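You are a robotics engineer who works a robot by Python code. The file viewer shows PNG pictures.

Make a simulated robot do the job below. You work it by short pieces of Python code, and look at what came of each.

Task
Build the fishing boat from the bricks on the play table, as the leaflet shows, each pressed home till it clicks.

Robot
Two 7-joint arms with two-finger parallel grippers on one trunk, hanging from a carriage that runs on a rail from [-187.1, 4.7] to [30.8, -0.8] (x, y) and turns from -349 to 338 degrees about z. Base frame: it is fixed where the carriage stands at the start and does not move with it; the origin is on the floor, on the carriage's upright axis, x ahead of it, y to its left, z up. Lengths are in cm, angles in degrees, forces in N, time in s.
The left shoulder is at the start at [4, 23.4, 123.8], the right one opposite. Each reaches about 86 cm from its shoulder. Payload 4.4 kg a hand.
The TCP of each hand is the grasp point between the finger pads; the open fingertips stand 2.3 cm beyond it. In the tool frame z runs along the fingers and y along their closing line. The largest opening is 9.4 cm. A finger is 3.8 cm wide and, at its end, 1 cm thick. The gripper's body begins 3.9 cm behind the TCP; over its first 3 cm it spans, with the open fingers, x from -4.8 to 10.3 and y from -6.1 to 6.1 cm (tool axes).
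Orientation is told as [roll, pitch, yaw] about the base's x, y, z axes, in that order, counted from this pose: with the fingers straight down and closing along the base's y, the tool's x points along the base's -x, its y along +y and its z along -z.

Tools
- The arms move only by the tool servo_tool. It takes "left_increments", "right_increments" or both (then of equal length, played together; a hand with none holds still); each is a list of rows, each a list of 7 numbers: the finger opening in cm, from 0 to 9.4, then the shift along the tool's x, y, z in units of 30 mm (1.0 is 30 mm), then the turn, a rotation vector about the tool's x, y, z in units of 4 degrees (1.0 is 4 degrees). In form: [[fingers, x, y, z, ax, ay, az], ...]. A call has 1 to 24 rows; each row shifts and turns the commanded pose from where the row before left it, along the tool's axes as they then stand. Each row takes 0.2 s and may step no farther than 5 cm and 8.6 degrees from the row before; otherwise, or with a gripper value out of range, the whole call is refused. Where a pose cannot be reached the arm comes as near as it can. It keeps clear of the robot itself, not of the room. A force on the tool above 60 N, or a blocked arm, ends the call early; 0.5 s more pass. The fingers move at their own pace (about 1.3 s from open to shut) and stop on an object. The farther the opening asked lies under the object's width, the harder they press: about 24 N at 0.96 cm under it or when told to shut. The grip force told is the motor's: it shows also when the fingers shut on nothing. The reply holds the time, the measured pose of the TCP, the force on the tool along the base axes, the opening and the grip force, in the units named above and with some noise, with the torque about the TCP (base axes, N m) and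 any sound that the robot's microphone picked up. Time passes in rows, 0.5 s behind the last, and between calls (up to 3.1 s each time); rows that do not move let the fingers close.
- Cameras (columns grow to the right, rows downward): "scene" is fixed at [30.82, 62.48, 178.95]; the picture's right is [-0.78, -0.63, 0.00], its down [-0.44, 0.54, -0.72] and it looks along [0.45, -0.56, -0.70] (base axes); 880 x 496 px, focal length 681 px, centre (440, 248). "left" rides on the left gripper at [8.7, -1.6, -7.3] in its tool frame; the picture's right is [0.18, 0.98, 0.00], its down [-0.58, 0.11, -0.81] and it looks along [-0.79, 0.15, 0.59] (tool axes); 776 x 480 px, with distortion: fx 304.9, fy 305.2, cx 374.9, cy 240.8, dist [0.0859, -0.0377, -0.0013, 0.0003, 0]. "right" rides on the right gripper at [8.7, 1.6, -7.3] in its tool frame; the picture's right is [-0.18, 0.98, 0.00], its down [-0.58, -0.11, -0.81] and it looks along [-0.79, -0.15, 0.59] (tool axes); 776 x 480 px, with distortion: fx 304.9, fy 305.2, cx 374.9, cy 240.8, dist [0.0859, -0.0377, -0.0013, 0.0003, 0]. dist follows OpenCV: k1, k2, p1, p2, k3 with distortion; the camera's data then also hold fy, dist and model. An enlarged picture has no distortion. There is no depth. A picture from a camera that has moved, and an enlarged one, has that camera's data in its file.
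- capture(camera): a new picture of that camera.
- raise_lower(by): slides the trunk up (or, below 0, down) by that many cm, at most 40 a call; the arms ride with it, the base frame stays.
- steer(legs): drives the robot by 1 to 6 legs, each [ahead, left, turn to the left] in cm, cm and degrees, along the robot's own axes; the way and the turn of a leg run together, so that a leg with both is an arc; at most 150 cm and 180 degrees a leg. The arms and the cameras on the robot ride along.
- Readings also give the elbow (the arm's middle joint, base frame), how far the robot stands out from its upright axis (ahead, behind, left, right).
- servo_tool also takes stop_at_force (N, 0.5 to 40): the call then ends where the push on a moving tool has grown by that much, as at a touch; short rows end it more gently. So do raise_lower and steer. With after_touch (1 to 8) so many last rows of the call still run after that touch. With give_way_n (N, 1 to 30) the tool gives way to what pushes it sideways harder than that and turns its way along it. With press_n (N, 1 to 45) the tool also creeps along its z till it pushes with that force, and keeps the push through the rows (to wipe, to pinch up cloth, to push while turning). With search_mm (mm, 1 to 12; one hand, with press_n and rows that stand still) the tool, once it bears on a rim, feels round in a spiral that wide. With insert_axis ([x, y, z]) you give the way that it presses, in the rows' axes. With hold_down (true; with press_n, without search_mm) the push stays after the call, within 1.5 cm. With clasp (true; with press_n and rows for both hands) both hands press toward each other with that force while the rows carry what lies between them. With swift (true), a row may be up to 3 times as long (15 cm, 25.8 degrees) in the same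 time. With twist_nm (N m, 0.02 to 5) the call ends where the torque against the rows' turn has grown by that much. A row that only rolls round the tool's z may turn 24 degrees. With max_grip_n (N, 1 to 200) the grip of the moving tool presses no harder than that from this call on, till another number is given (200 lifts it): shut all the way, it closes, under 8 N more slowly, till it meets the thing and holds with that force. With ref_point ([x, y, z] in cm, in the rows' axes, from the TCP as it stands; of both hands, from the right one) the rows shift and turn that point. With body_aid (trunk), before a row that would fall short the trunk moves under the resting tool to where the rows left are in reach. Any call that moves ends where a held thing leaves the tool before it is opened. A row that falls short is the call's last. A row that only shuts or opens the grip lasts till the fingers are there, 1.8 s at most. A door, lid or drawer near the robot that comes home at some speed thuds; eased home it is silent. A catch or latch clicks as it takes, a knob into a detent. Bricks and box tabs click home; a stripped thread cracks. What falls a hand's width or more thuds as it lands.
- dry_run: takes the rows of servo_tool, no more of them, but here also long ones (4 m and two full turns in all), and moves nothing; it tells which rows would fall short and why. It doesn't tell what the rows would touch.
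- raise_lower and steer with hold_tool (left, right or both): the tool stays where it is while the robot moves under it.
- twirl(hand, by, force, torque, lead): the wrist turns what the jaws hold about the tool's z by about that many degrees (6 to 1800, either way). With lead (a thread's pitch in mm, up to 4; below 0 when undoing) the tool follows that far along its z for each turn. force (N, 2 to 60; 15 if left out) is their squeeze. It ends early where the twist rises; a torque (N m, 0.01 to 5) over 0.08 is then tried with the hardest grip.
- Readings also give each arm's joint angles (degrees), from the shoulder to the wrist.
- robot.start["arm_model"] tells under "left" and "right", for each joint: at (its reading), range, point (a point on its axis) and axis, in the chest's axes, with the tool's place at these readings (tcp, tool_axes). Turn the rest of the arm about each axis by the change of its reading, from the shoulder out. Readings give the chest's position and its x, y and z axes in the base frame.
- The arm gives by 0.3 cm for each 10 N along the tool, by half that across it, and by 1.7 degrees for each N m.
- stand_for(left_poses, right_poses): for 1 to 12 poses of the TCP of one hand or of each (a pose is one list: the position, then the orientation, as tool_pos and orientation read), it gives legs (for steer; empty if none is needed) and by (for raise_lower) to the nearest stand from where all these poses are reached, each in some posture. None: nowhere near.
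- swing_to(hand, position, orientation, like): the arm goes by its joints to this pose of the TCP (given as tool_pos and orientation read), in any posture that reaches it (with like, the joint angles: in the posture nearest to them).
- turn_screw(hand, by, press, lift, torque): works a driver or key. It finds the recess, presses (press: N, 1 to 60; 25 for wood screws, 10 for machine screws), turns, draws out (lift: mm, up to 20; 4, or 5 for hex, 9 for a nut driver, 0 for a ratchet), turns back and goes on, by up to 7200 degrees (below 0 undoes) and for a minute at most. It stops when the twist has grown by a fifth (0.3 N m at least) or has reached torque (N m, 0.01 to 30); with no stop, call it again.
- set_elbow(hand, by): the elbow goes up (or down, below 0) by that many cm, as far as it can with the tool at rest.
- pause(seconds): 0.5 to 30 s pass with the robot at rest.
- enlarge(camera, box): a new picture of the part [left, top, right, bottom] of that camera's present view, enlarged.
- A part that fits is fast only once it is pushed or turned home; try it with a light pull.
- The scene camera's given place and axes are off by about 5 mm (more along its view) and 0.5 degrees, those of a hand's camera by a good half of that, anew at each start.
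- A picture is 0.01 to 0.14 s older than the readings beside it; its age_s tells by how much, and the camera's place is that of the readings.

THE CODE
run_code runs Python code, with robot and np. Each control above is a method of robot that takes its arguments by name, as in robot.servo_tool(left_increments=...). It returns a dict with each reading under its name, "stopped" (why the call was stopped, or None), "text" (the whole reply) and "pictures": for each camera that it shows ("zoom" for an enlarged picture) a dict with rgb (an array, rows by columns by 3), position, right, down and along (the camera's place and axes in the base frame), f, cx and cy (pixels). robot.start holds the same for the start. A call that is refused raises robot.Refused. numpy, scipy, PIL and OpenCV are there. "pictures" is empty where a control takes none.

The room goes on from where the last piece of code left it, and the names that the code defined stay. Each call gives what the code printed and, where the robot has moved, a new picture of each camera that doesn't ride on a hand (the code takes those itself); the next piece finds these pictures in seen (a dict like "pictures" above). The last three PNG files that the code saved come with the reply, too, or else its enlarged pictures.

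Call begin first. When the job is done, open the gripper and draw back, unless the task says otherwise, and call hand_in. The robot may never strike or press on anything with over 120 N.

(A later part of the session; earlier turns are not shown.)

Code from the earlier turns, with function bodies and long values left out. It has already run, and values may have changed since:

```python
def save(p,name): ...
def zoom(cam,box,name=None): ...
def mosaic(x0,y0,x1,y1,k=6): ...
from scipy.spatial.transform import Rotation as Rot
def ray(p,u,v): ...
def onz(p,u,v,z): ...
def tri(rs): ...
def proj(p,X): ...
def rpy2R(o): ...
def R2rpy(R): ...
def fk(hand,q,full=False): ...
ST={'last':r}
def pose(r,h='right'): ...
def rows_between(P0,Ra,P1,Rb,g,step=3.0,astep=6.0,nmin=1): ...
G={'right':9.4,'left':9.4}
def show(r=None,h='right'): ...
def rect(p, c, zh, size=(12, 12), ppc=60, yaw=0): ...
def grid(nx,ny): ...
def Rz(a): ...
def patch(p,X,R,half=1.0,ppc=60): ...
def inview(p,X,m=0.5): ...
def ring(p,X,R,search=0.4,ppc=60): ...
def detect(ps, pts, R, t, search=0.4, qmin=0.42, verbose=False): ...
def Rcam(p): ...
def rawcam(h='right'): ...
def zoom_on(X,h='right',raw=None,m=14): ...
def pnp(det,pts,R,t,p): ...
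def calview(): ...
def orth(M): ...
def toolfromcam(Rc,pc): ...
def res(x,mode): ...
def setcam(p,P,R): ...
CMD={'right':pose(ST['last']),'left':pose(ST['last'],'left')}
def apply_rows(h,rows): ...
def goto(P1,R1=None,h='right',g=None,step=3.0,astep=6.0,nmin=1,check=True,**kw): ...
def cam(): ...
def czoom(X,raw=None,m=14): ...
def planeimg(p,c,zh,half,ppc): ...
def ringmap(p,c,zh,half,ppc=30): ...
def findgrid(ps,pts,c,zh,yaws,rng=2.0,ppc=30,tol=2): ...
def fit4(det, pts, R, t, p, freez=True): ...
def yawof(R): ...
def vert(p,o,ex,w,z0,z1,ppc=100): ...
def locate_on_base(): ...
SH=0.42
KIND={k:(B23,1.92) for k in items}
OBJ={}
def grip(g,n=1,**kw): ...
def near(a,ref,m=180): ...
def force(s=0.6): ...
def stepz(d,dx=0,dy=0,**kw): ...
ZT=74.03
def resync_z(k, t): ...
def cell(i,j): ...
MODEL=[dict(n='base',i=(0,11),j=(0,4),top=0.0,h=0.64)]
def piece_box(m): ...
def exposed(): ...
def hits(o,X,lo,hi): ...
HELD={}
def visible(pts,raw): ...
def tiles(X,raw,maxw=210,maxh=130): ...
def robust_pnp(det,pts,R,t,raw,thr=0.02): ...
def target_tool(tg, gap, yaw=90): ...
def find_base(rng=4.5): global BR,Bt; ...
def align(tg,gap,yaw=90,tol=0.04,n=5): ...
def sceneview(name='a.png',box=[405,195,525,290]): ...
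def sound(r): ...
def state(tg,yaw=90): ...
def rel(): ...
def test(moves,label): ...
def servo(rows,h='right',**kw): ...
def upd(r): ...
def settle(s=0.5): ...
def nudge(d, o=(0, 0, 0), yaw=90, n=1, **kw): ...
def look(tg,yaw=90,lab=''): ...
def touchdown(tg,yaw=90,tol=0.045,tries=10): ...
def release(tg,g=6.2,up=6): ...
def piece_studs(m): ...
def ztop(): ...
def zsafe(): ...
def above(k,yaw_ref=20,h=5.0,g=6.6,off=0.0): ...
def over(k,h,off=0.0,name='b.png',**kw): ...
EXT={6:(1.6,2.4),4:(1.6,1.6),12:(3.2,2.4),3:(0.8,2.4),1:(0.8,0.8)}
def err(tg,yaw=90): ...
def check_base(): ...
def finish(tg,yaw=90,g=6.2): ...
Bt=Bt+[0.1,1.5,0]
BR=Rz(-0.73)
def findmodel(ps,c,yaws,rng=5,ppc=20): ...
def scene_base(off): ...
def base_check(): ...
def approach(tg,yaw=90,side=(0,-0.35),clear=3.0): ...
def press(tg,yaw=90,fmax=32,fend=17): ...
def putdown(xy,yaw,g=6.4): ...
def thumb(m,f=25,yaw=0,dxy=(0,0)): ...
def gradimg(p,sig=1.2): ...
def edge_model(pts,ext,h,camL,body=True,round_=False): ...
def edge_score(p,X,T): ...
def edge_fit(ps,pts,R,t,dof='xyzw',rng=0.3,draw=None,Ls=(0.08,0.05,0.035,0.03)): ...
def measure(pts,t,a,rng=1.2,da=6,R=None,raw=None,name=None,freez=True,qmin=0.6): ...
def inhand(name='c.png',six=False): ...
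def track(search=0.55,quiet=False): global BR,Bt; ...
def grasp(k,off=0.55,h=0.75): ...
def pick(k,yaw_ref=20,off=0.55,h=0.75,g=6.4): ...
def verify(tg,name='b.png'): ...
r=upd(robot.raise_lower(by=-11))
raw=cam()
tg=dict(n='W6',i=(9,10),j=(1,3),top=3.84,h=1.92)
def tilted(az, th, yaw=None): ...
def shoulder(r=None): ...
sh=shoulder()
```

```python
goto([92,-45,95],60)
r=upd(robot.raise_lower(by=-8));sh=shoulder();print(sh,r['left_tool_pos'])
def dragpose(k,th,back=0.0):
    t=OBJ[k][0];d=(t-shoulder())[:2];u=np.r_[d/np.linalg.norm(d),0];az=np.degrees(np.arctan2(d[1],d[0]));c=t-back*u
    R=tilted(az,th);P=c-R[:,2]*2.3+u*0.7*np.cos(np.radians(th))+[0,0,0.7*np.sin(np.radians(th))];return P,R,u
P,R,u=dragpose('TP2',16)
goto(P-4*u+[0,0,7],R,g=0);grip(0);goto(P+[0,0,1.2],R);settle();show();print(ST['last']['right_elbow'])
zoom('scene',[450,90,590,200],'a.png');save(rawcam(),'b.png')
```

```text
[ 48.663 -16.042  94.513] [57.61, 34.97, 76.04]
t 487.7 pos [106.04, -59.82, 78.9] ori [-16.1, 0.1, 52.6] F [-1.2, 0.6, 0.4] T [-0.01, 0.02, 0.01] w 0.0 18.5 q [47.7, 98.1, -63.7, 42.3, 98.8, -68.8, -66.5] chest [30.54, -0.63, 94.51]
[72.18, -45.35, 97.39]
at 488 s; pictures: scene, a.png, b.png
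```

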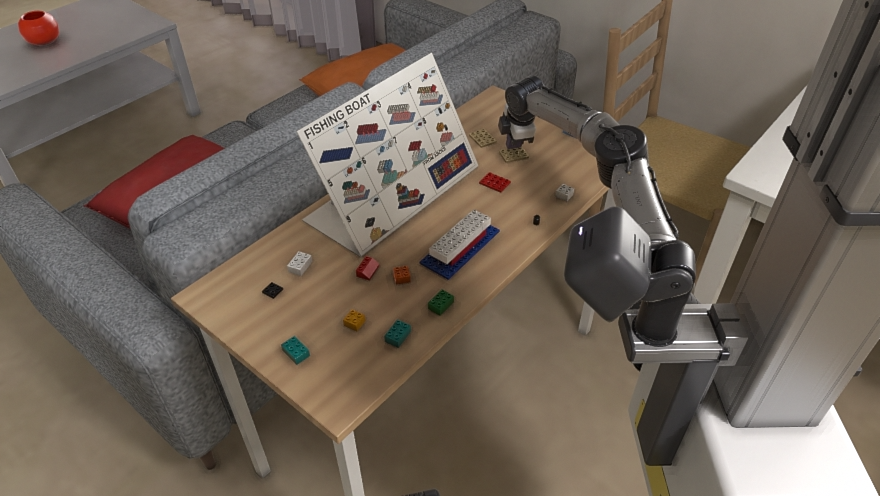

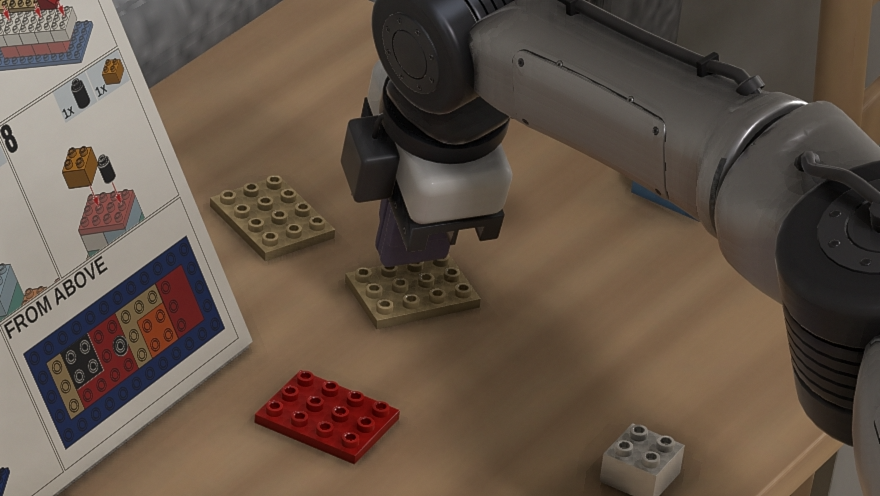

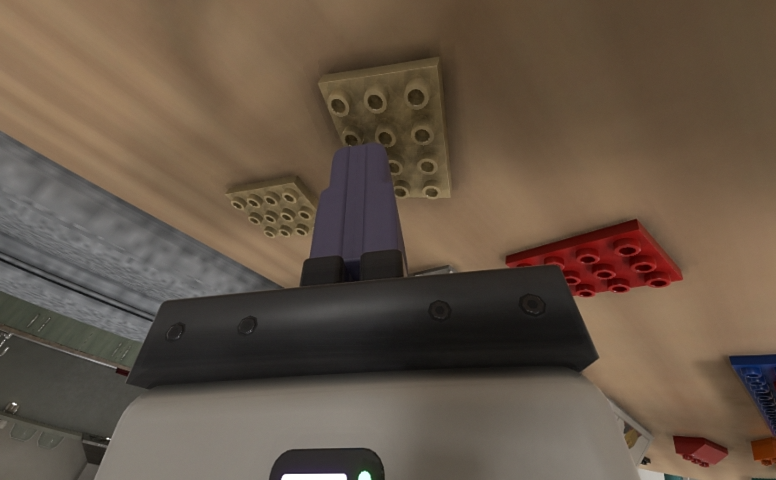

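```python
def wmove(d,n=1,**kw):
    P,R=CMD['right'];dl=R.T@np.array(d,float)/3/n
    return servo([[G['right']]+list(map(float,dl))+[0,0,0]]*n,**kw)
def touch_down(maxd=2.2,f=2.5,extra=0.15):
    r=wmove([0,0,-maxd],int(maxd/0.12),stop_at_force=f);assert r['stopped'];wmove([0,0,-extra]);F,T=force();print('touch',ST['last']['right_tool_pos'],F)
def slide(d,seg=3.0):
    d=np.r_[d,0];n=int(np.ceil(np.linalg.norm(d)/seg))
    for i in range(n):
        r=wmove(d/n,4);F,T=force();print('  slide',r['right_tool_pos'],F)
        if F[2]<2.5: wmove([0,0,-0.1])
        if F[2]>8: wmove([0,0,0.12])
touch_down()
slide([-8.0,0.8])
wmove([0,0,4],3);settle()
zoom('scene',[450,90,590,200],'a.png');save(rawcam(),'b.png')
```

```text
STOPPED: stopped in row 14 (right hand): the force on the tool changed by as much as was asked; the commanded pose now 
touch [106.2, -59.98, 77.47] [-1.5  1.   4.1]
  slide [103.4, -59.86, 77.35] [-0.3  0.   0.4]
  slide [100.88, -59.38, 77.28] [ 0.   1.1 -0.4]
  slide [98.29, -59.21, 77.35] [ 0.6 -0.8  3.8]
at 500 s; pictures: scene, a.png, b.png
```

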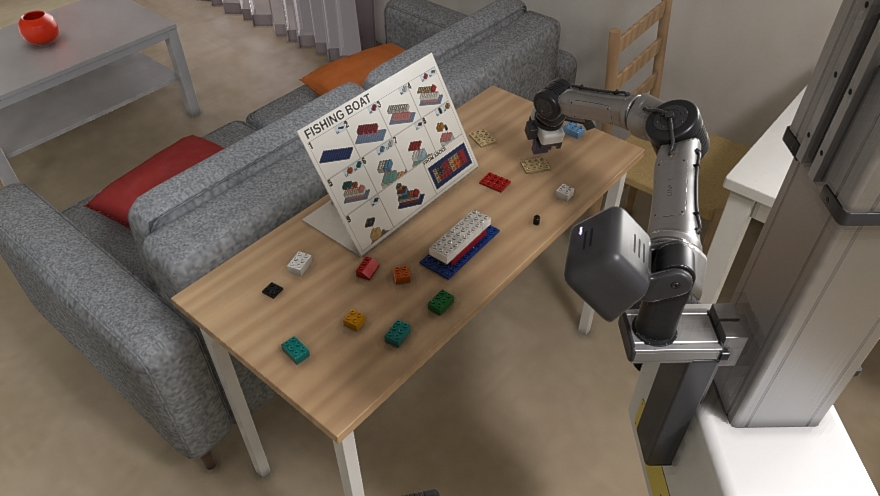

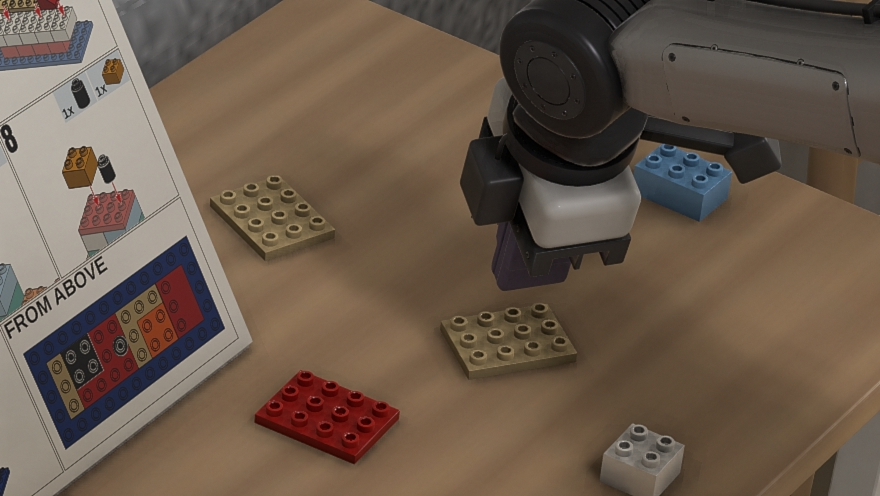

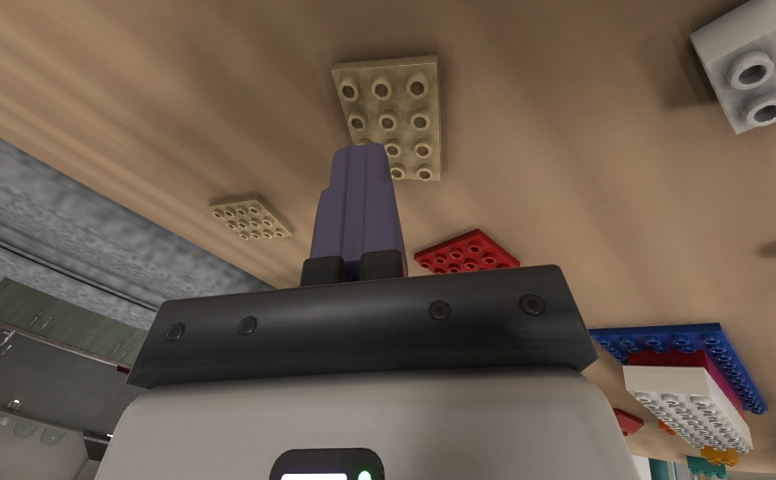

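```python
def refind(k,guess,a0,da=45,rng=3):
    pts,h=KIND[k];t=np.r_[guess,ZT+h+SH];raw=cam();rad=np.linalg.norm(pts,axis=1).max()+rng*0.7+0.5
    z=czoom(t+rad*np.array([[1,0,0],[-1,0,0],[0,1,0],[0,-1,0]]),raw)
    t,a,q=findgrid(z,pts,t,t[2],np.arange(a0-da,a0+da+.1,1.5),rng);print('refind',k,t,a,round(q,2));OBJ[k]=(t,a)
goto([97,-61,84],57,g=6.4);settle();refind('TP2',[98.5,-59.5],57,15)
above('TP2',57,g=6.4,off=0);over('TP2',2.9);over('TP2',0.7)
def grasp_plate(k,off=0,h=0.12):
    it,hh=over(k,0.35,off)
    for i in range(6):
        P,R=CMD['right']
        if abs(it[1])<0.2 and abs(it[0]+off)<0.2 and 0.04<hh<h+0.06: break
        stepz(hh-h,it[0]+off,it[1]*0.7);settle()
        t,a,n,e=measure(KIND[k][0],*OBJ[k],0.6,3,name='b.png');t=resync_z(k,t);OBJ[k]=(t,a);P,R=CMD['right'];it=R.T@(t-P);hh=P[2]-2.3-ZT;print('  ',it,'tip %.2f'%hh,ST['last']['right_ft_force'])
    grip(0);r=settle();w=r['right_gripper_width'];print('  grip',w,r['right_gripper_force'],r['right_ft_force'])
    pts,ph=KIND[k];HELD.update(pts=pts,R=np.eye(3),t=np.array([-it[0],0,-it[2]]),ext=EXT[len(pts)],h=ph,k=k)
    if abs(w-(2*HELD['ext'][1]-0.16))>0.25: raise RuntimeError('odd grip width')
    P,R=CMD['right'];goto(P+[0,0,3],step=1.0,check=False);goto([P[0],P[1],zsafe()]);settle();inhand()
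grasp_plate('TP2');save(rawcam(),'a.png')
```

```text
refind TP2 [ 99.1   -59.267  75.09 ] 54.0 0.6
TP2 at [ 99.147 -59.312  75.066] 53.26 12 0.0046
TP2 53.25 12 0.0041 in tool [ 0.048 -0.024  4.064] tip over table 2.82
TP2 53.33 12 0.0037 in tool [0.063 0.044 1.93 ] tip over table 0.69
TP2 53.36 12 0.0033 in tool [-0.018 -0.026  1.553] tip over table 0.31
   [-0.003 -0.115  1.412] tip 0.17 [0.2, -0.6, -0.1]
  grip 4.67 23.6 [0.1, 0.6, 0.3]
  in hand [ 0.002 -0.028 -1.399] -0.20 e=0.0042 fr=0.91 6dof [ 0.016 -0.031 -1.413] [-0.07 -0.14 -0.21] 0.0041
at 514 s; pictures: scene, b.png, c.png, a.png
```

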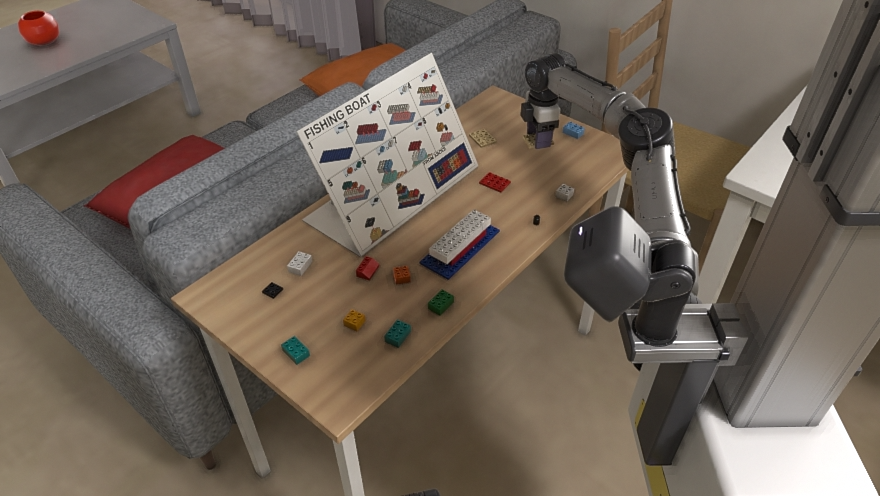

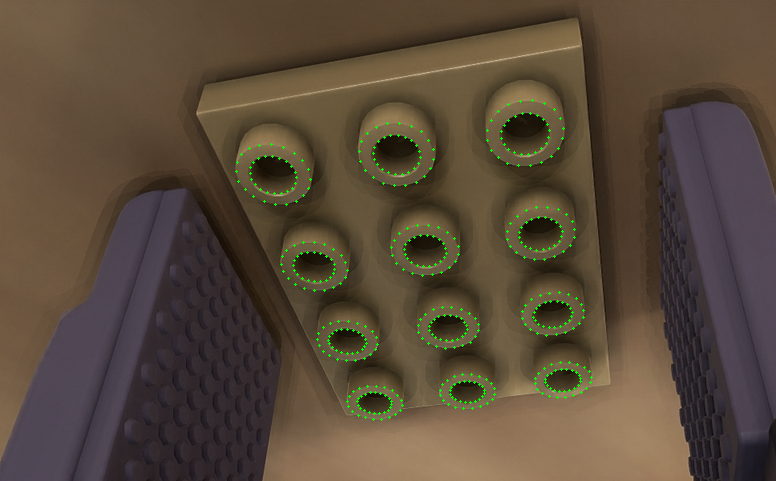

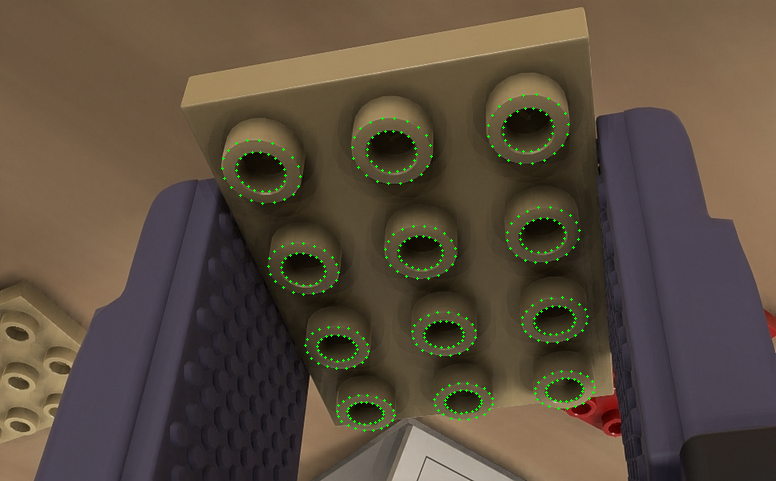

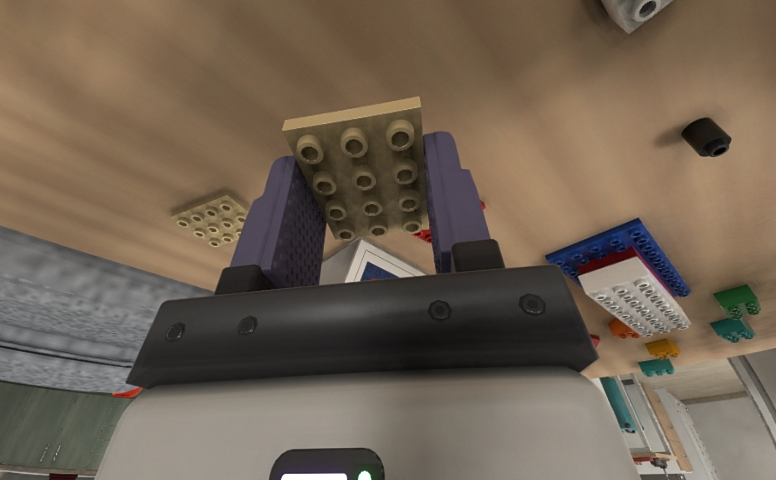

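```python
tg=dict(n='TP2',i=(1,4),j=(1,3),top=4.48,h=0.64)
approach(tg,side=(0,0));show();print(ST['last']['right_elbow']);touchdown(tg);sceneview();save(rawcam(),'b.png')
```

```text
scene check: shift [0.  0.1] yaw 0.9 q 0.39/0.35
  track n=11 e=0.0051 fr=0.96 dt=0.29 zerr=-0.05 base [ 95.811 -24.296] 1.01 moved [-0.042  0.029]
  track n=9 e=0.0055 fr=0.93 dt=0.08 zerr=-0.06 base [ 95.828 -24.383] 0.97 moved [ 0.017 -0.087]
  in hand [-0.    -0.027 -1.396] -0.19 e=0.0042 fr=0.91 6dof [ 0.015 -0.031 -1.411] [-0.02 -0.17 -0.17] 0.0026
  scene check: shift [0.   0.15] yaw 0.5 q 0.24/0.19
t 521.1 pos [95.77, -19.58, 82.02] ori [0.0, -0.2, 91.0] F [0.5, -0.2, -0.9] T [-0.01, 0.01, -0.01] w 4.67 23.1 q [33.6, 94.4, -31.0, 105.6, 94.4, -91.6, -37.7] chest [30.53, -0.65, 94.51]
[73.56, -43.78, 97.17]
  start err [-0.004 -0.184  1.099] [ 0.   -0.2  -0.11] F [ 0.1 -0.3 -0.1]
  hover err [0.03  0.031 0.712] [0.1  0.5  0.38] F [0.4 0.1 0.8]
  hover err [-0.049 -0.05   0.598] [ 0.1 -0.2 -0.1] F [ 0.3  0.4 -0.8]
  touch err [ 0.011 -0.008  0.345] [ 0.1  -0.1  -0.06] F [0.6 1.7 2.1]
at 525 s; pictures: scene, c.png, a.png, b.png
```

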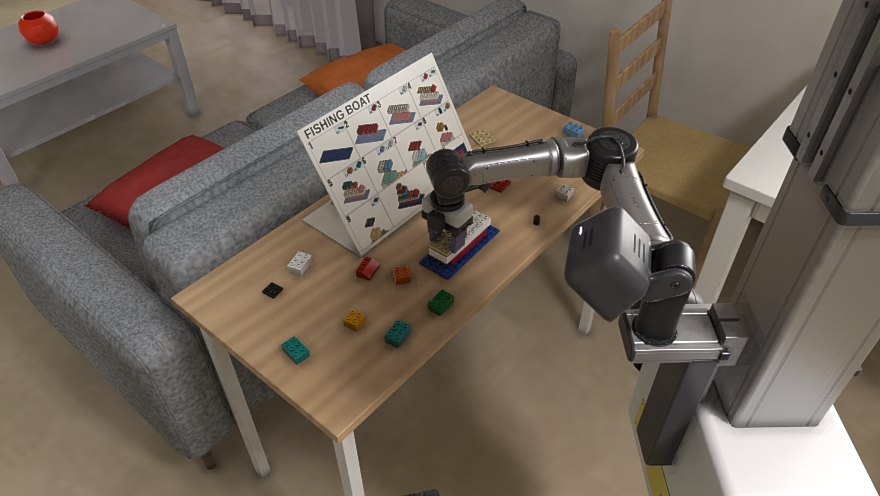

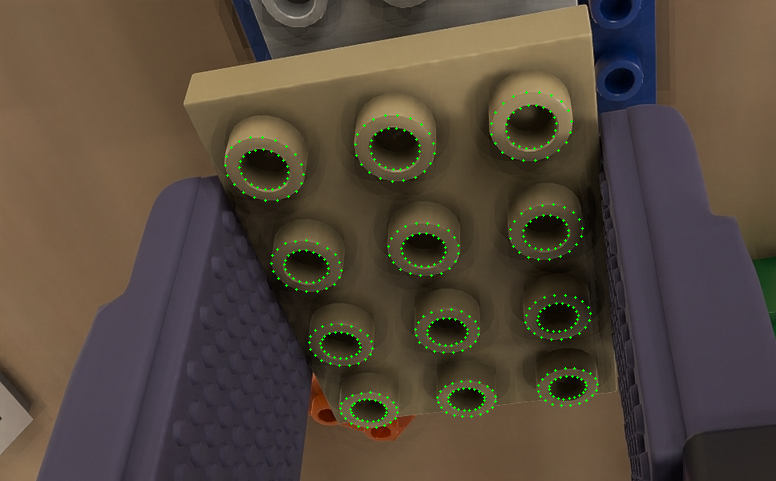

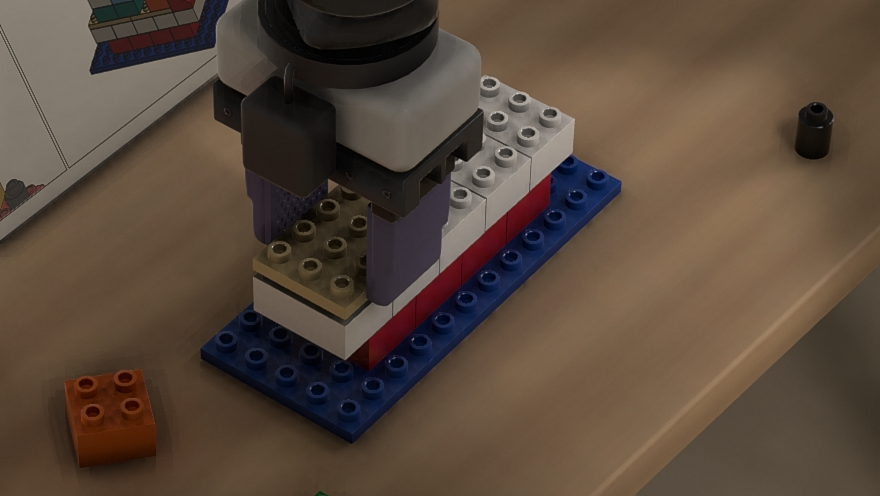

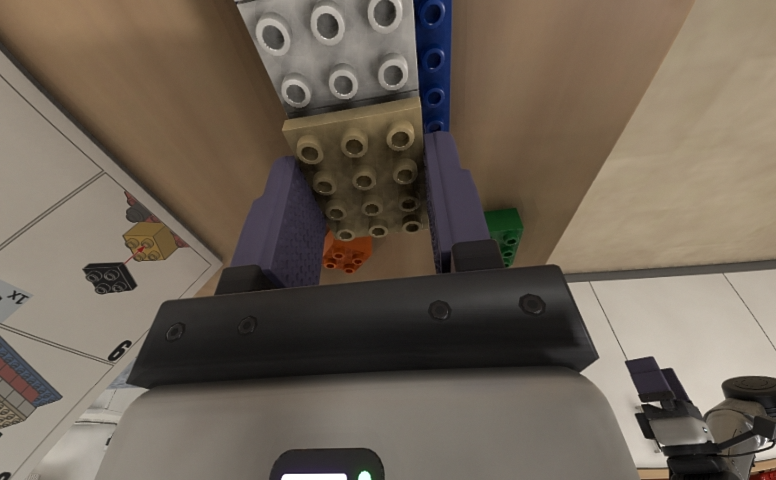

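```python
ok=press(tg,fmax=38,fend=30);print(ok)
inhand();print(err(tg))
if ok: finish(tg)
sceneview()
```

```text
press 0.25 err [ 0.006 -0.008  0.338] [ 0.   -0.1  -0.04] F [-0.9 -0.1  5.8]
  press 0.50 err [ 0.006 -0.011  0.324] [-0.1 -0.1 -0.1] F [-0.4  0.9 10.2]
  press 0.75 err [ 0.012 -0.011  0.307] [-0.1  -0.1  -0.16] F [-1.6  0.3 17.5]
  press 1.00 err [ 0.011 -0.013  0.298] [-0.1  -0.2  -0.13] F [-3.5  0.9 22.5]
  press 1.25 err [ 0.008 -0.015  0.287] [-0.11 -0.26 -0.05] F [-7.5  0.6 28.6]
  press 1.50 err [ 0.005 -0.015  0.01 ] [-0.16 -0.28 -0.09] F [-5.5 -0.1 29.7]
  press 1.75 err [ 0.009 -0.016 -0.009] [-0.03 -0.36 -0.13] F [-8.1  0.6 32.7]
  SOUND ['heard: click']
  press 2.00 err [ 0.006 -0.008 -0.225] [-0.19 -0.4  -0.12] F [-9.2  0.5 34.2]
True
  in hand [ 0.047 -0.038 -1.213] -0.03 e=0.0041 fr=0.89 6dof [ 0.019 -0.031 -1.185] [ 0.03  0.29 -0.06] 0.0029
(array([ 0.016,  0.038, -0.042]), array([-0.194, -0.397,  0.044]))
  before opening F [-0.2  1.   4.6]
  track n=24 e=0.0052 fr=0.95 dt=0.12 zerr=-0.01 base [ 95.969 -24.366] 0.68 moved [ 0.113 -0.094]
  verify TP2 off [ 0.001 -0.021  0.019] on grid: dz -0.008 yaw 0.06 12 12 e 0.0048 0.0049 fr 0.96 0.93
at 538 s; pictures: scene, c.png, b.png, a.png
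```

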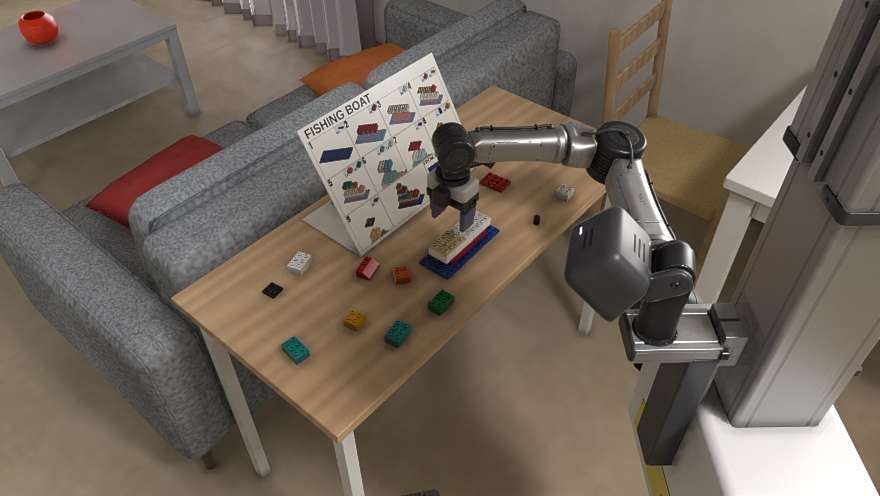

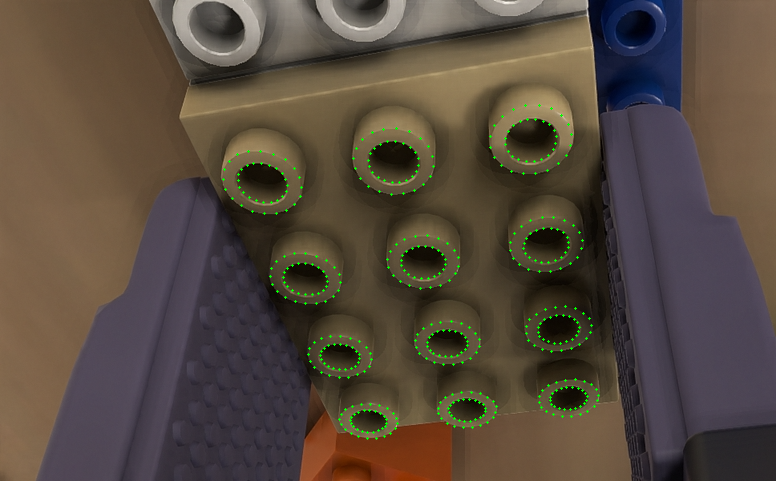

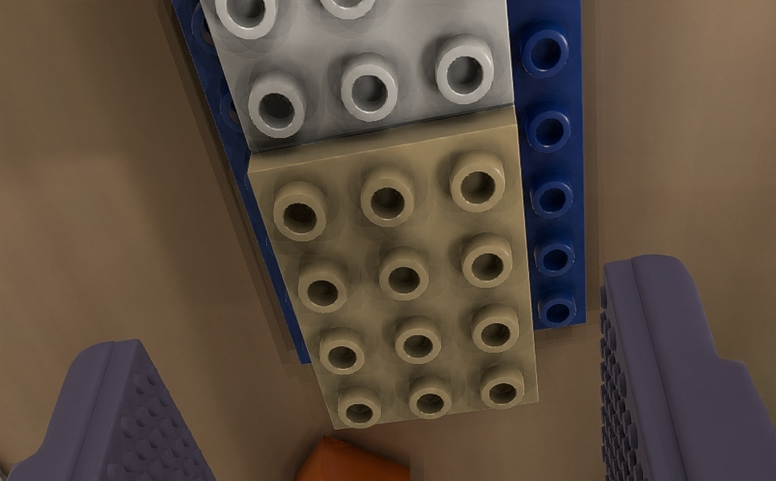

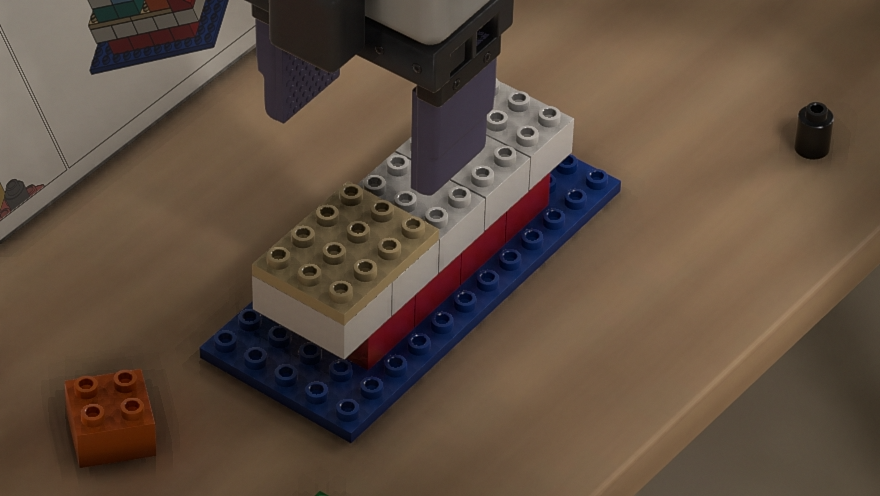

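```python
goto([96,-50,87],57,g=0);grip(0)
P,R,u=dragpose('TP1',36,back=1.5)
goto(P-7*u+[0,-1,6],R);goto(P-2.5*u+[0,0,2.5],R);settle();show();print(ST['last']['right_elbow'])
print(robot.dry_run(right_increments=rows_between(*CMD['right'],P-[0,0,0.4],R,0))['text'])
zoom('scene',[430,70,570,190],'a.png');save(rawcam(),'b.png')
```

```text
t 543.6 pos [112.42, -57.77, 80.14] ori [-36.0, 0.4, 56.6] F [-0.6, -0.1, 0.8] T [0.01, -0.01, 0.0] w 0.02 18.6 q [41.1, 96.2, -56.1, 47.1, 84.6, -50.7, -57.4] chest [30.53, -0.74, 94.47]
[73.1, -44.63, 97.01]
every row is in reach
at 544 s; pictures: scene, a.png, b.png
```

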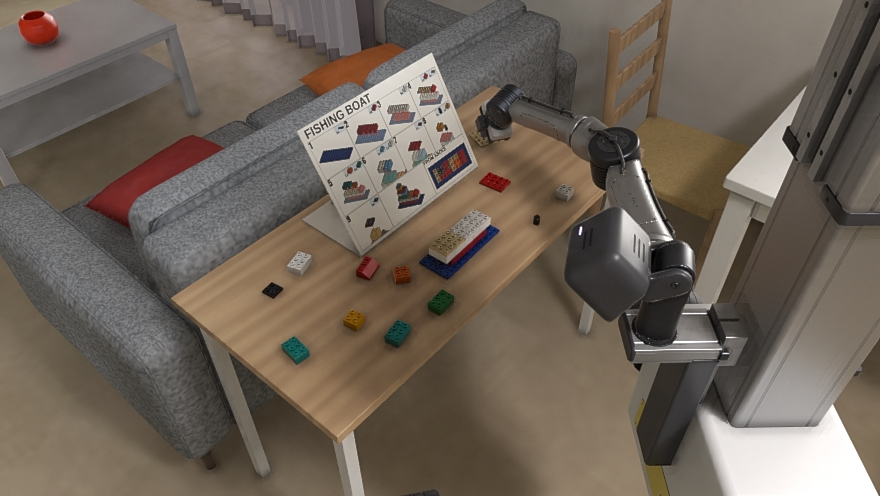

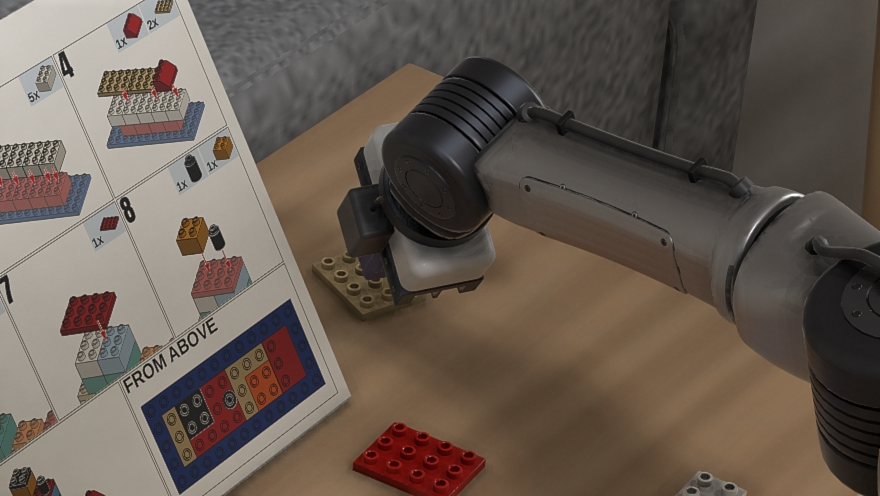

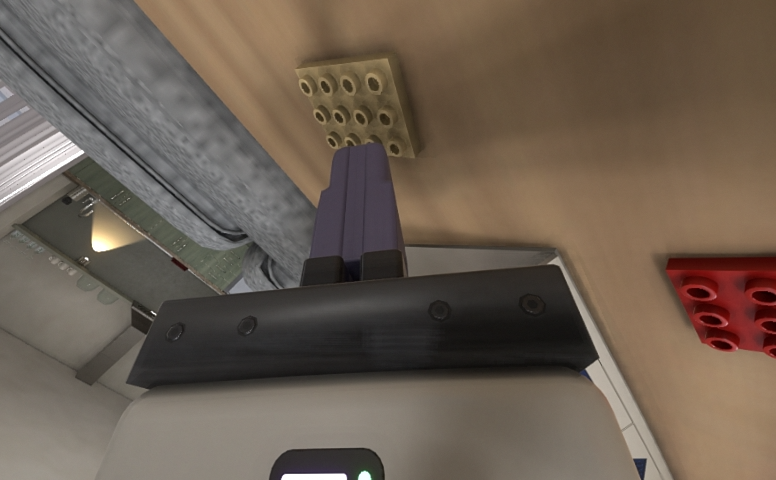

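```python
print(onz(cam(),556,249,ZT))
r=goto(P+[0,0,1.0],R,step=0.7,stop_at_force=4);assert not r['stopped']
touch_down(extra=0.15);save(rawcam(),'b.png')
slide([-6.0,0.2])
zoom('scene',[450,90,590,200],'a.png');save(rawcam(),'c.png')
```

```text
[110.408 -49.944  74.03 ]
STOPPED: stopped in row 9 (right hand): the force on the tool changed by as much as was asked; the commanded pose now l
touch [114.61, -59.5, 77.5] [-0.8  1.2  2.8]
  slide [112.61, -59.52, 77.41] [0.7 0.4 4.5]
  slide [110.59, -59.42, 77.47] [0.3 0.7 4.1]
  slide [108.36, -59.15, 77.49] [ 0.4 -0.6  2.2]
at 554 s; pictures: scene, b.png, a.png, c.png
```

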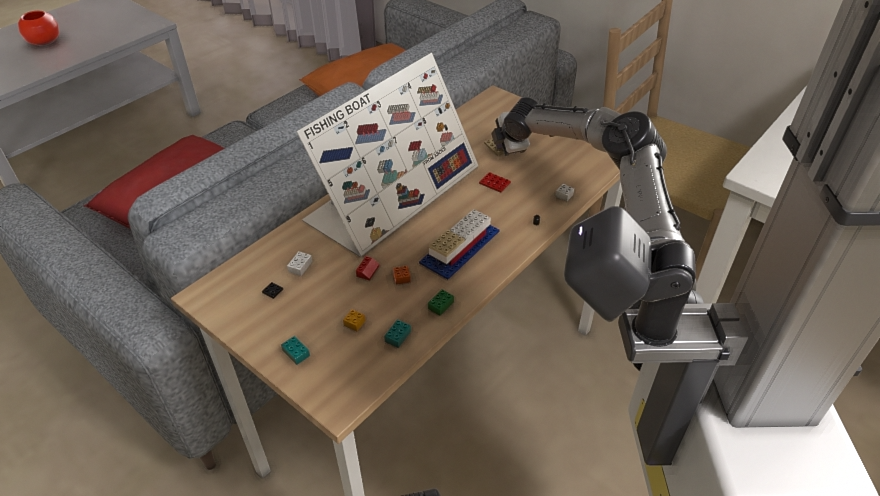

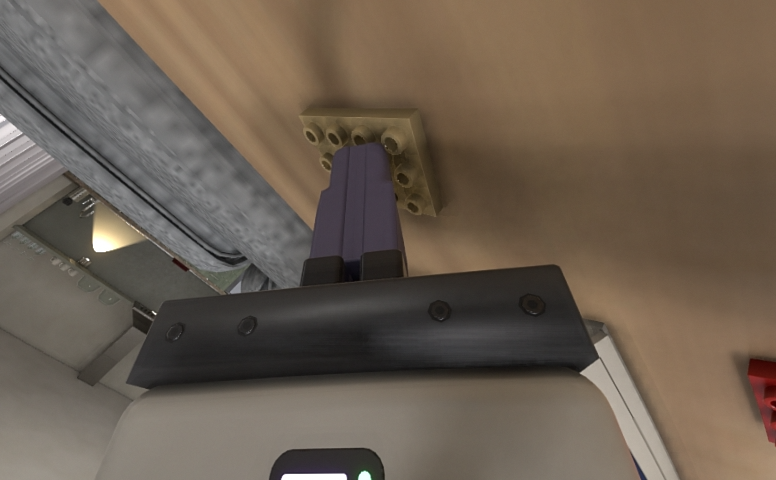

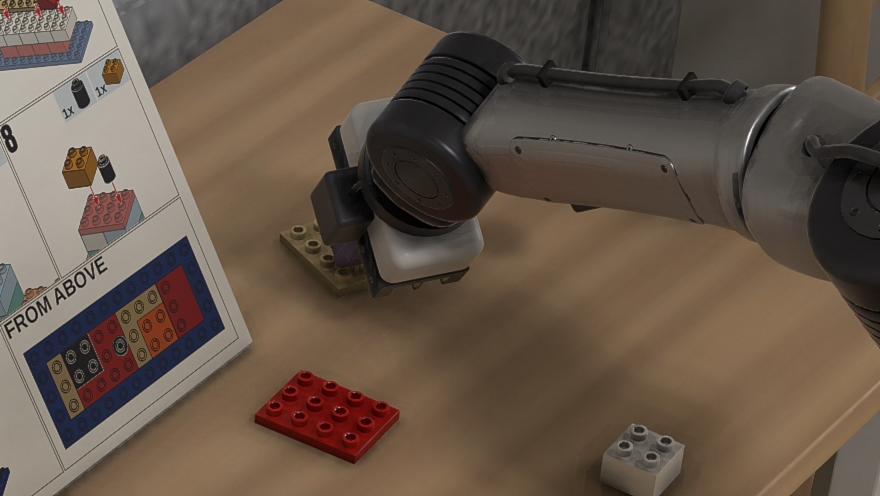

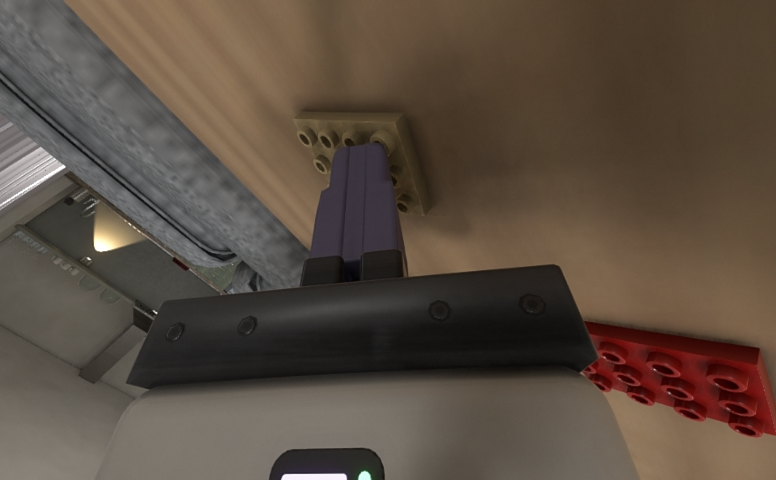

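```python
slide([-5.0,0.0])
wmove([0,0,3],3);goto([99,-60,84],0,g=6.4);settle();refind('TP1',[106,-60.3],-22,20)
grip(0);P,R,u=dragpose('TP1',16,back=0.3)
goto(P+[0,0,3],R);r=goto(P+[0,0,1.0],R,step=0.7,stop_at_force=4);assert not r['stopped']
touch_down(extra=0.2);slide([-7.0,1.0])
wmove([0,0,4],3);goto([97,-59,84],-20,g=6.4);settle();refind('TP1',[99.3,-59.3],OBJ['TP1'][1],20);save(rawcam(),'a.png')
```

```text
slide [106.17, -59.45, 77.44] [2.2 1.  7.2]
  slide [103.62, -59.43, 77.23] [ 0.  -0.9  0. ]
refind TP1 [108.1   -60.367  75.09 ] -21.0 0.58
STOPPED: stopped in row 10 (right hand): the force on the tool changed by as much as was asked; the commanded pose now 
touch [108.09, -60.23, 77.45] [-0.4  0.6  4.2]
  slide [105.84, -59.99, 77.44] [0.5 1.2 5.6]
  slide [103.53, -59.61, 77.56] [ 1.9 -0.2  3.9]
  slide [100.97, -59.31, 77.46] [ 1.6 -0.3  2.7]
refind TP1 [101.767 -58.967  75.09 ] -20.0 0.47
at 582 s; pictures: scene, a.png
```

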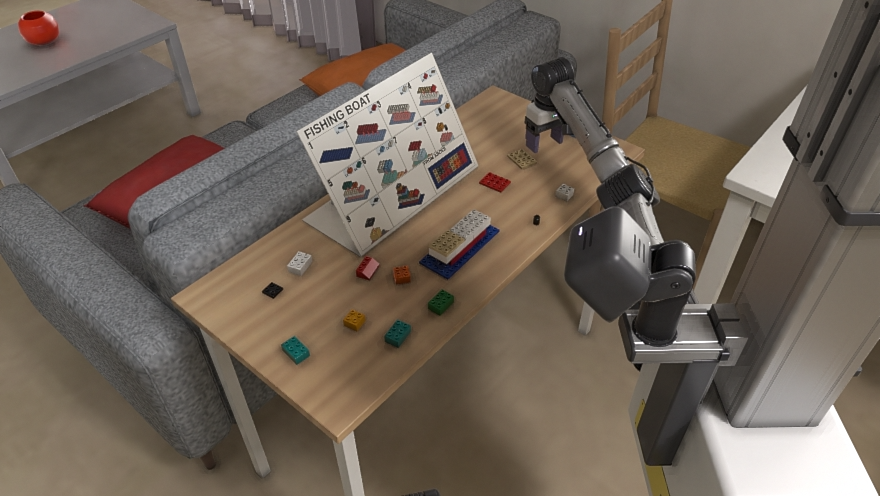

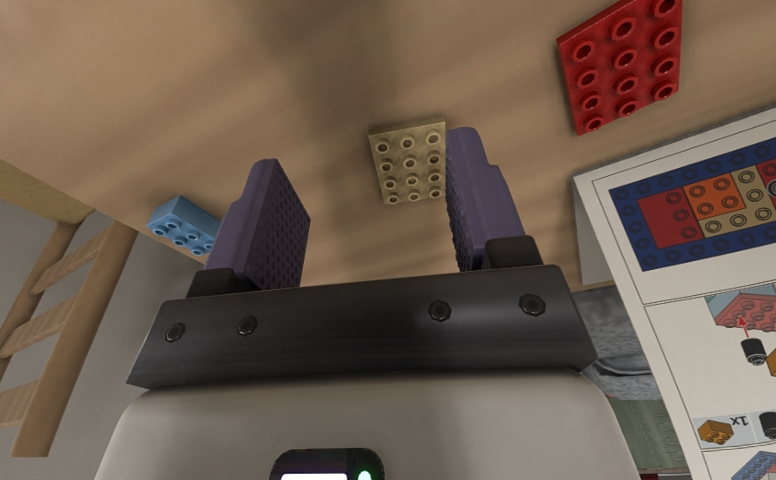

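```python
show();print(ST['last']['right_elbow'])
refind('TP1',[102,-59],-20,10)
above('TP1',-20,g=6.4,off=0);over('TP1',2.9);over('TP1',0.7);show();print(ST['last']['right_elbow'])
grasp_plate('TP1')
tg=dict(n='TP1',i=(5,8),j=(1,3),top=4.48,h=0.64)
approach(tg,side=(0,-0.2));show();print(ST['last']['right_elbow']);touchdown(tg);sceneview()
```

```text
t 581.6 pos [97.21, -59.16, 83.98] ori [0.3, -0.1, -20.3] F [-1.1, 0.2, 0.0] T [0.01, 0.0, 0.0] w 6.36 0.0 q [-33.7, 74.0, 79.9, 54.4, 49.6, -115.3, 0.6] chest [30.38, -0.62, 94.56]
[69.69, -46.68, 87.9]
refind TP1 [103.233 -59.5    75.09 ] -19.5 0.59
TP1 at [103.265 -59.63   75.021] -20.11 12 0.0047
TP1 -20.13 12 0.0041 in tool [-0.138 -0.034  4.212] tip over table 2.97
TP1 -20.09 12 0.0038 in tool [0.08  0.024 1.885] tip over table 0.65
t 587.7 pos [103.39, -59.53, 77.05] ori [-0.2, -0.3, -20.2] F [0.7, 0.1, -0.6] T [0.01, 0.01, -0.04] w 6.36 0.0 q [-55.7, 90.8, 48.0, 23.9, 97.1, -87.0, -5.5] chest [30.54, -0.84, 94.56]
[75.21, -42.73, 94.47]
TP1 -20.07 12 0.0031 in tool [ 0.    -0.048  1.511] tip over table 0.27
   [0.042 0.07  1.402] tip 0.16 [0.2, 0.2, -0.3]
  grip 4.71 23.9 [0.3, -0.5, -0.1]
  in hand [-0.059 -0.028 -1.385] -0.06 e=0.0044 fr=0.89 6dof [-0.039 -0.033 -1.406] [ 0.07 -0.26 -0.02] 0.0042
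  scene check: shift [-0.05  0.15] yaw 0.2 q 0.42/0.36
  track n=13 e=0.0052 fr=0.95 dt=0.29 zerr=0.04 base [ 95.911 -24.4  ] 0.83 moved [-0.058 -0.034]
  track n=12 e=0.0054 fr=0.93 dt=0.11 zerr=0.04 base [ 95.99  -24.129] 0.75 moved [0.078 0.271]
  in hand [-0.064 -0.025 -1.388] -0.02 e=0.0043 fr=0.89 6dof [-0.046 -0.03  -1.407] [ 0.05 -0.19  0.03] 0.0026
  scene check: shift [-0.1 -0.1] yaw 0.2 q 0.31/0.26
t 602.8 pos [95.93, -25.9, 82.16] ori [0.5, 0.0, 90.3] F [0.1, 0.0, 0.4] T [0.02, 0.03, 0.0] w 4.71 23.4 q [-46.2, 80.0, 59.8, 103.1, 86.4, -104.6, -45.9] chest [30.57, -0.72, 94.34]
[71.08, -46.05, 90.41]
  start err [-0.054 -0.153  1.221] [ 0.37  0.07 -0.36] F [-0.1  0.5  0.2]
  hover err [-0.047 -0.017  0.829] [-0.11 -0.16  0.11] F [ 0.6 -0.1 -0.4]
  hover err [ 0.1   -0.041  0.62 ] [-0.08 -0.19  0.13] F [0.2 0.1 0. ]
  touch err [ 0.105 -0.03   0.441] [ 0.03 -0.07  0.2 ] F [ 0.  -1.3  4.3]
  hover err [0.031 0.027 0.533] [-0.07 -0.19  0.08] F [-0.2  0.3 -0.3]
  touch err [-0.002 -0.009  0.374] [-0.05 -0.15  0.01] F [-0.8 -0.5  4.3]
at 608 s; pictures: scene, b.png, c.png, a.png
```

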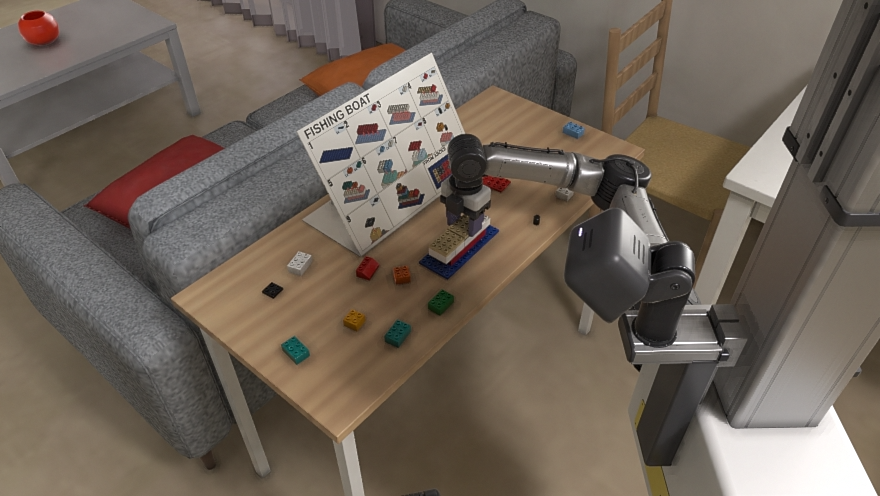

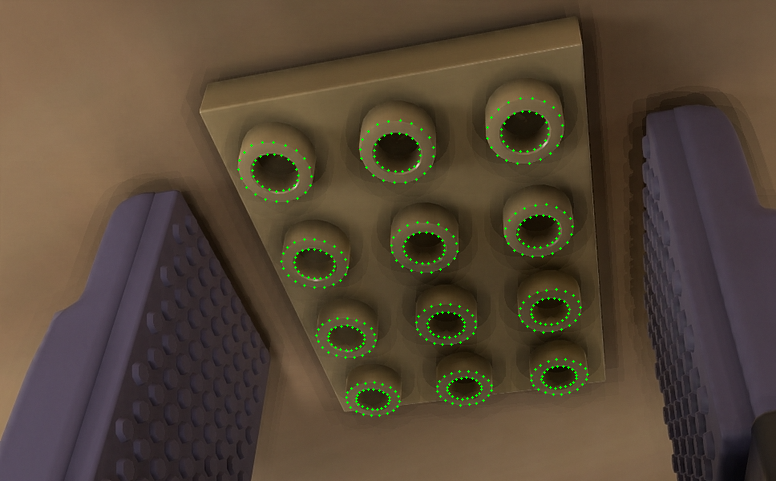

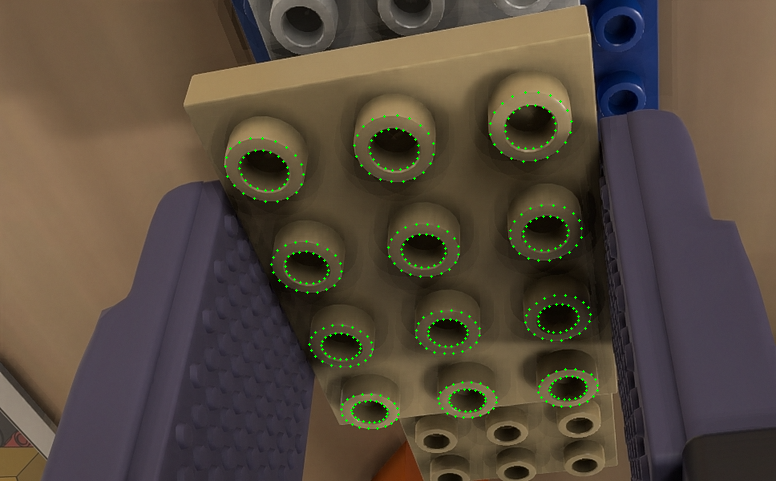

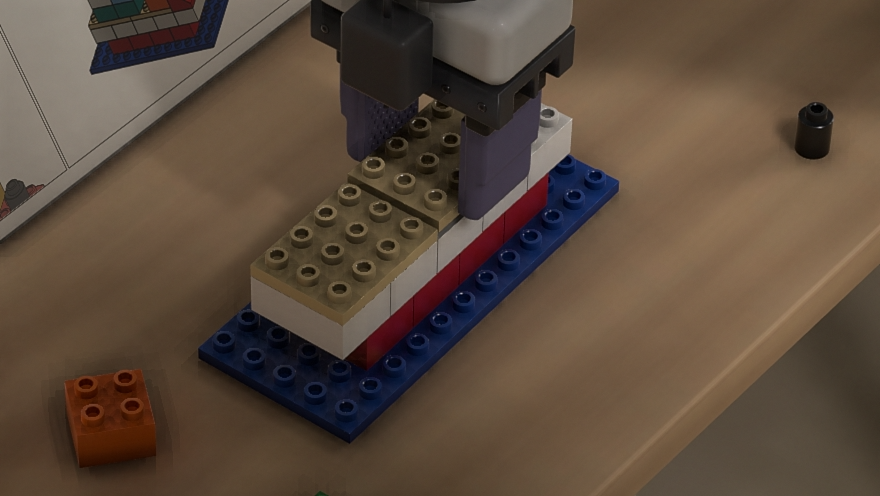

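```python
ok=press(tg,fmax=38,fend=30);print(ok)
inhand();print(err(tg))
if ok: finish(tg)
sceneview();show();print(ST['last']['right_elbow'])
```

```text
press 0.25 err [ 0.001 -0.006  0.354] [-0.07 -0.1   0.02] F [-1.8 -0.1  9.9]
  press 0.50 err [ 0.003 -0.005  0.338] [-0.06 -0.09  0.02] F [-4.1  0.6 13.9]
  press 0.75 err [ 0.004 -0.002  0.316] [-0.08 -0.09  0.03] F [-5.1 -1.4 19.7]
  press 1.00 err [ 0.004 -0.005  0.304] [-0.12 -0.15  0.05] F [-5.6  1.1 23.9]
  press 1.25 err [ 0.006 -0.007  0.271] [-0.1  -0.31  0.06] F [-8.3  0.3 31.4]
  press 1.50 err [-0.003 -0.004 -0.045] [-0.23 -0.36  0.04] F [-7.7 -0.2 28.7]
  press 1.75 err [-0.    -0.003 -0.084] [-0.12 -0.44  0.06] F [-9.1 -0.3 32.6]
  press 2.00 err [-0.001  0.    -0.301] [-0.24 -0.34  0.04] F [-7.3 -0.9 32.2]
  press 2.25 err [-0.002  0.01  -0.581] [-0.26 -0.33  0.01] F [-7.4 -1.3 33.2]
  press 2.50 err [ 0.002  0.016 -0.765] [-0.24 -0.35  0.02] F [-6.8 -1.4 33.5]
  press 2.75 err [-0.002  0.021 -0.934] [-0.49 -0.34 -0.01] F [-5.3 -2.2 32.6]
  press 3.00 err [-0.     0.04  -1.241] [-0.26 -0.3   0.09] F [-7.6 -2.2 32.9]
  press 3.25 err [-0.002  0.043 -1.448] [-0.5  -0.13  0.04] F [-6.4 -1.8 36.2]
  press 3.50 err [ 0.002  0.042 -1.628] [-0.26 -0.13  0.03] F [-5.4  0.6 36.6]
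False
  in hand [-0.089 -0.399 -1.571] 0.47 e=0.0123 fr=0.27 6dof [-0.185 -0.384 -1.469] [0.47 1.04 0.46] 0.0118
Traceback (most recent call last):
  File "code59", line 3, in <module>
    inhand();print(err(tg))
    ~~~~~~^^
  File "code42", line 54, in inhand
    if fr<0.45 or e>0.008: raise RuntimeError('poor in-hand fit')
                           ^^^^^^^^^^^^^^^^^^^^^^^^^^^^^^^^^^^^^^
RuntimeError: poor in-hand fit
at 622 s; pictures: scene, c.png
```

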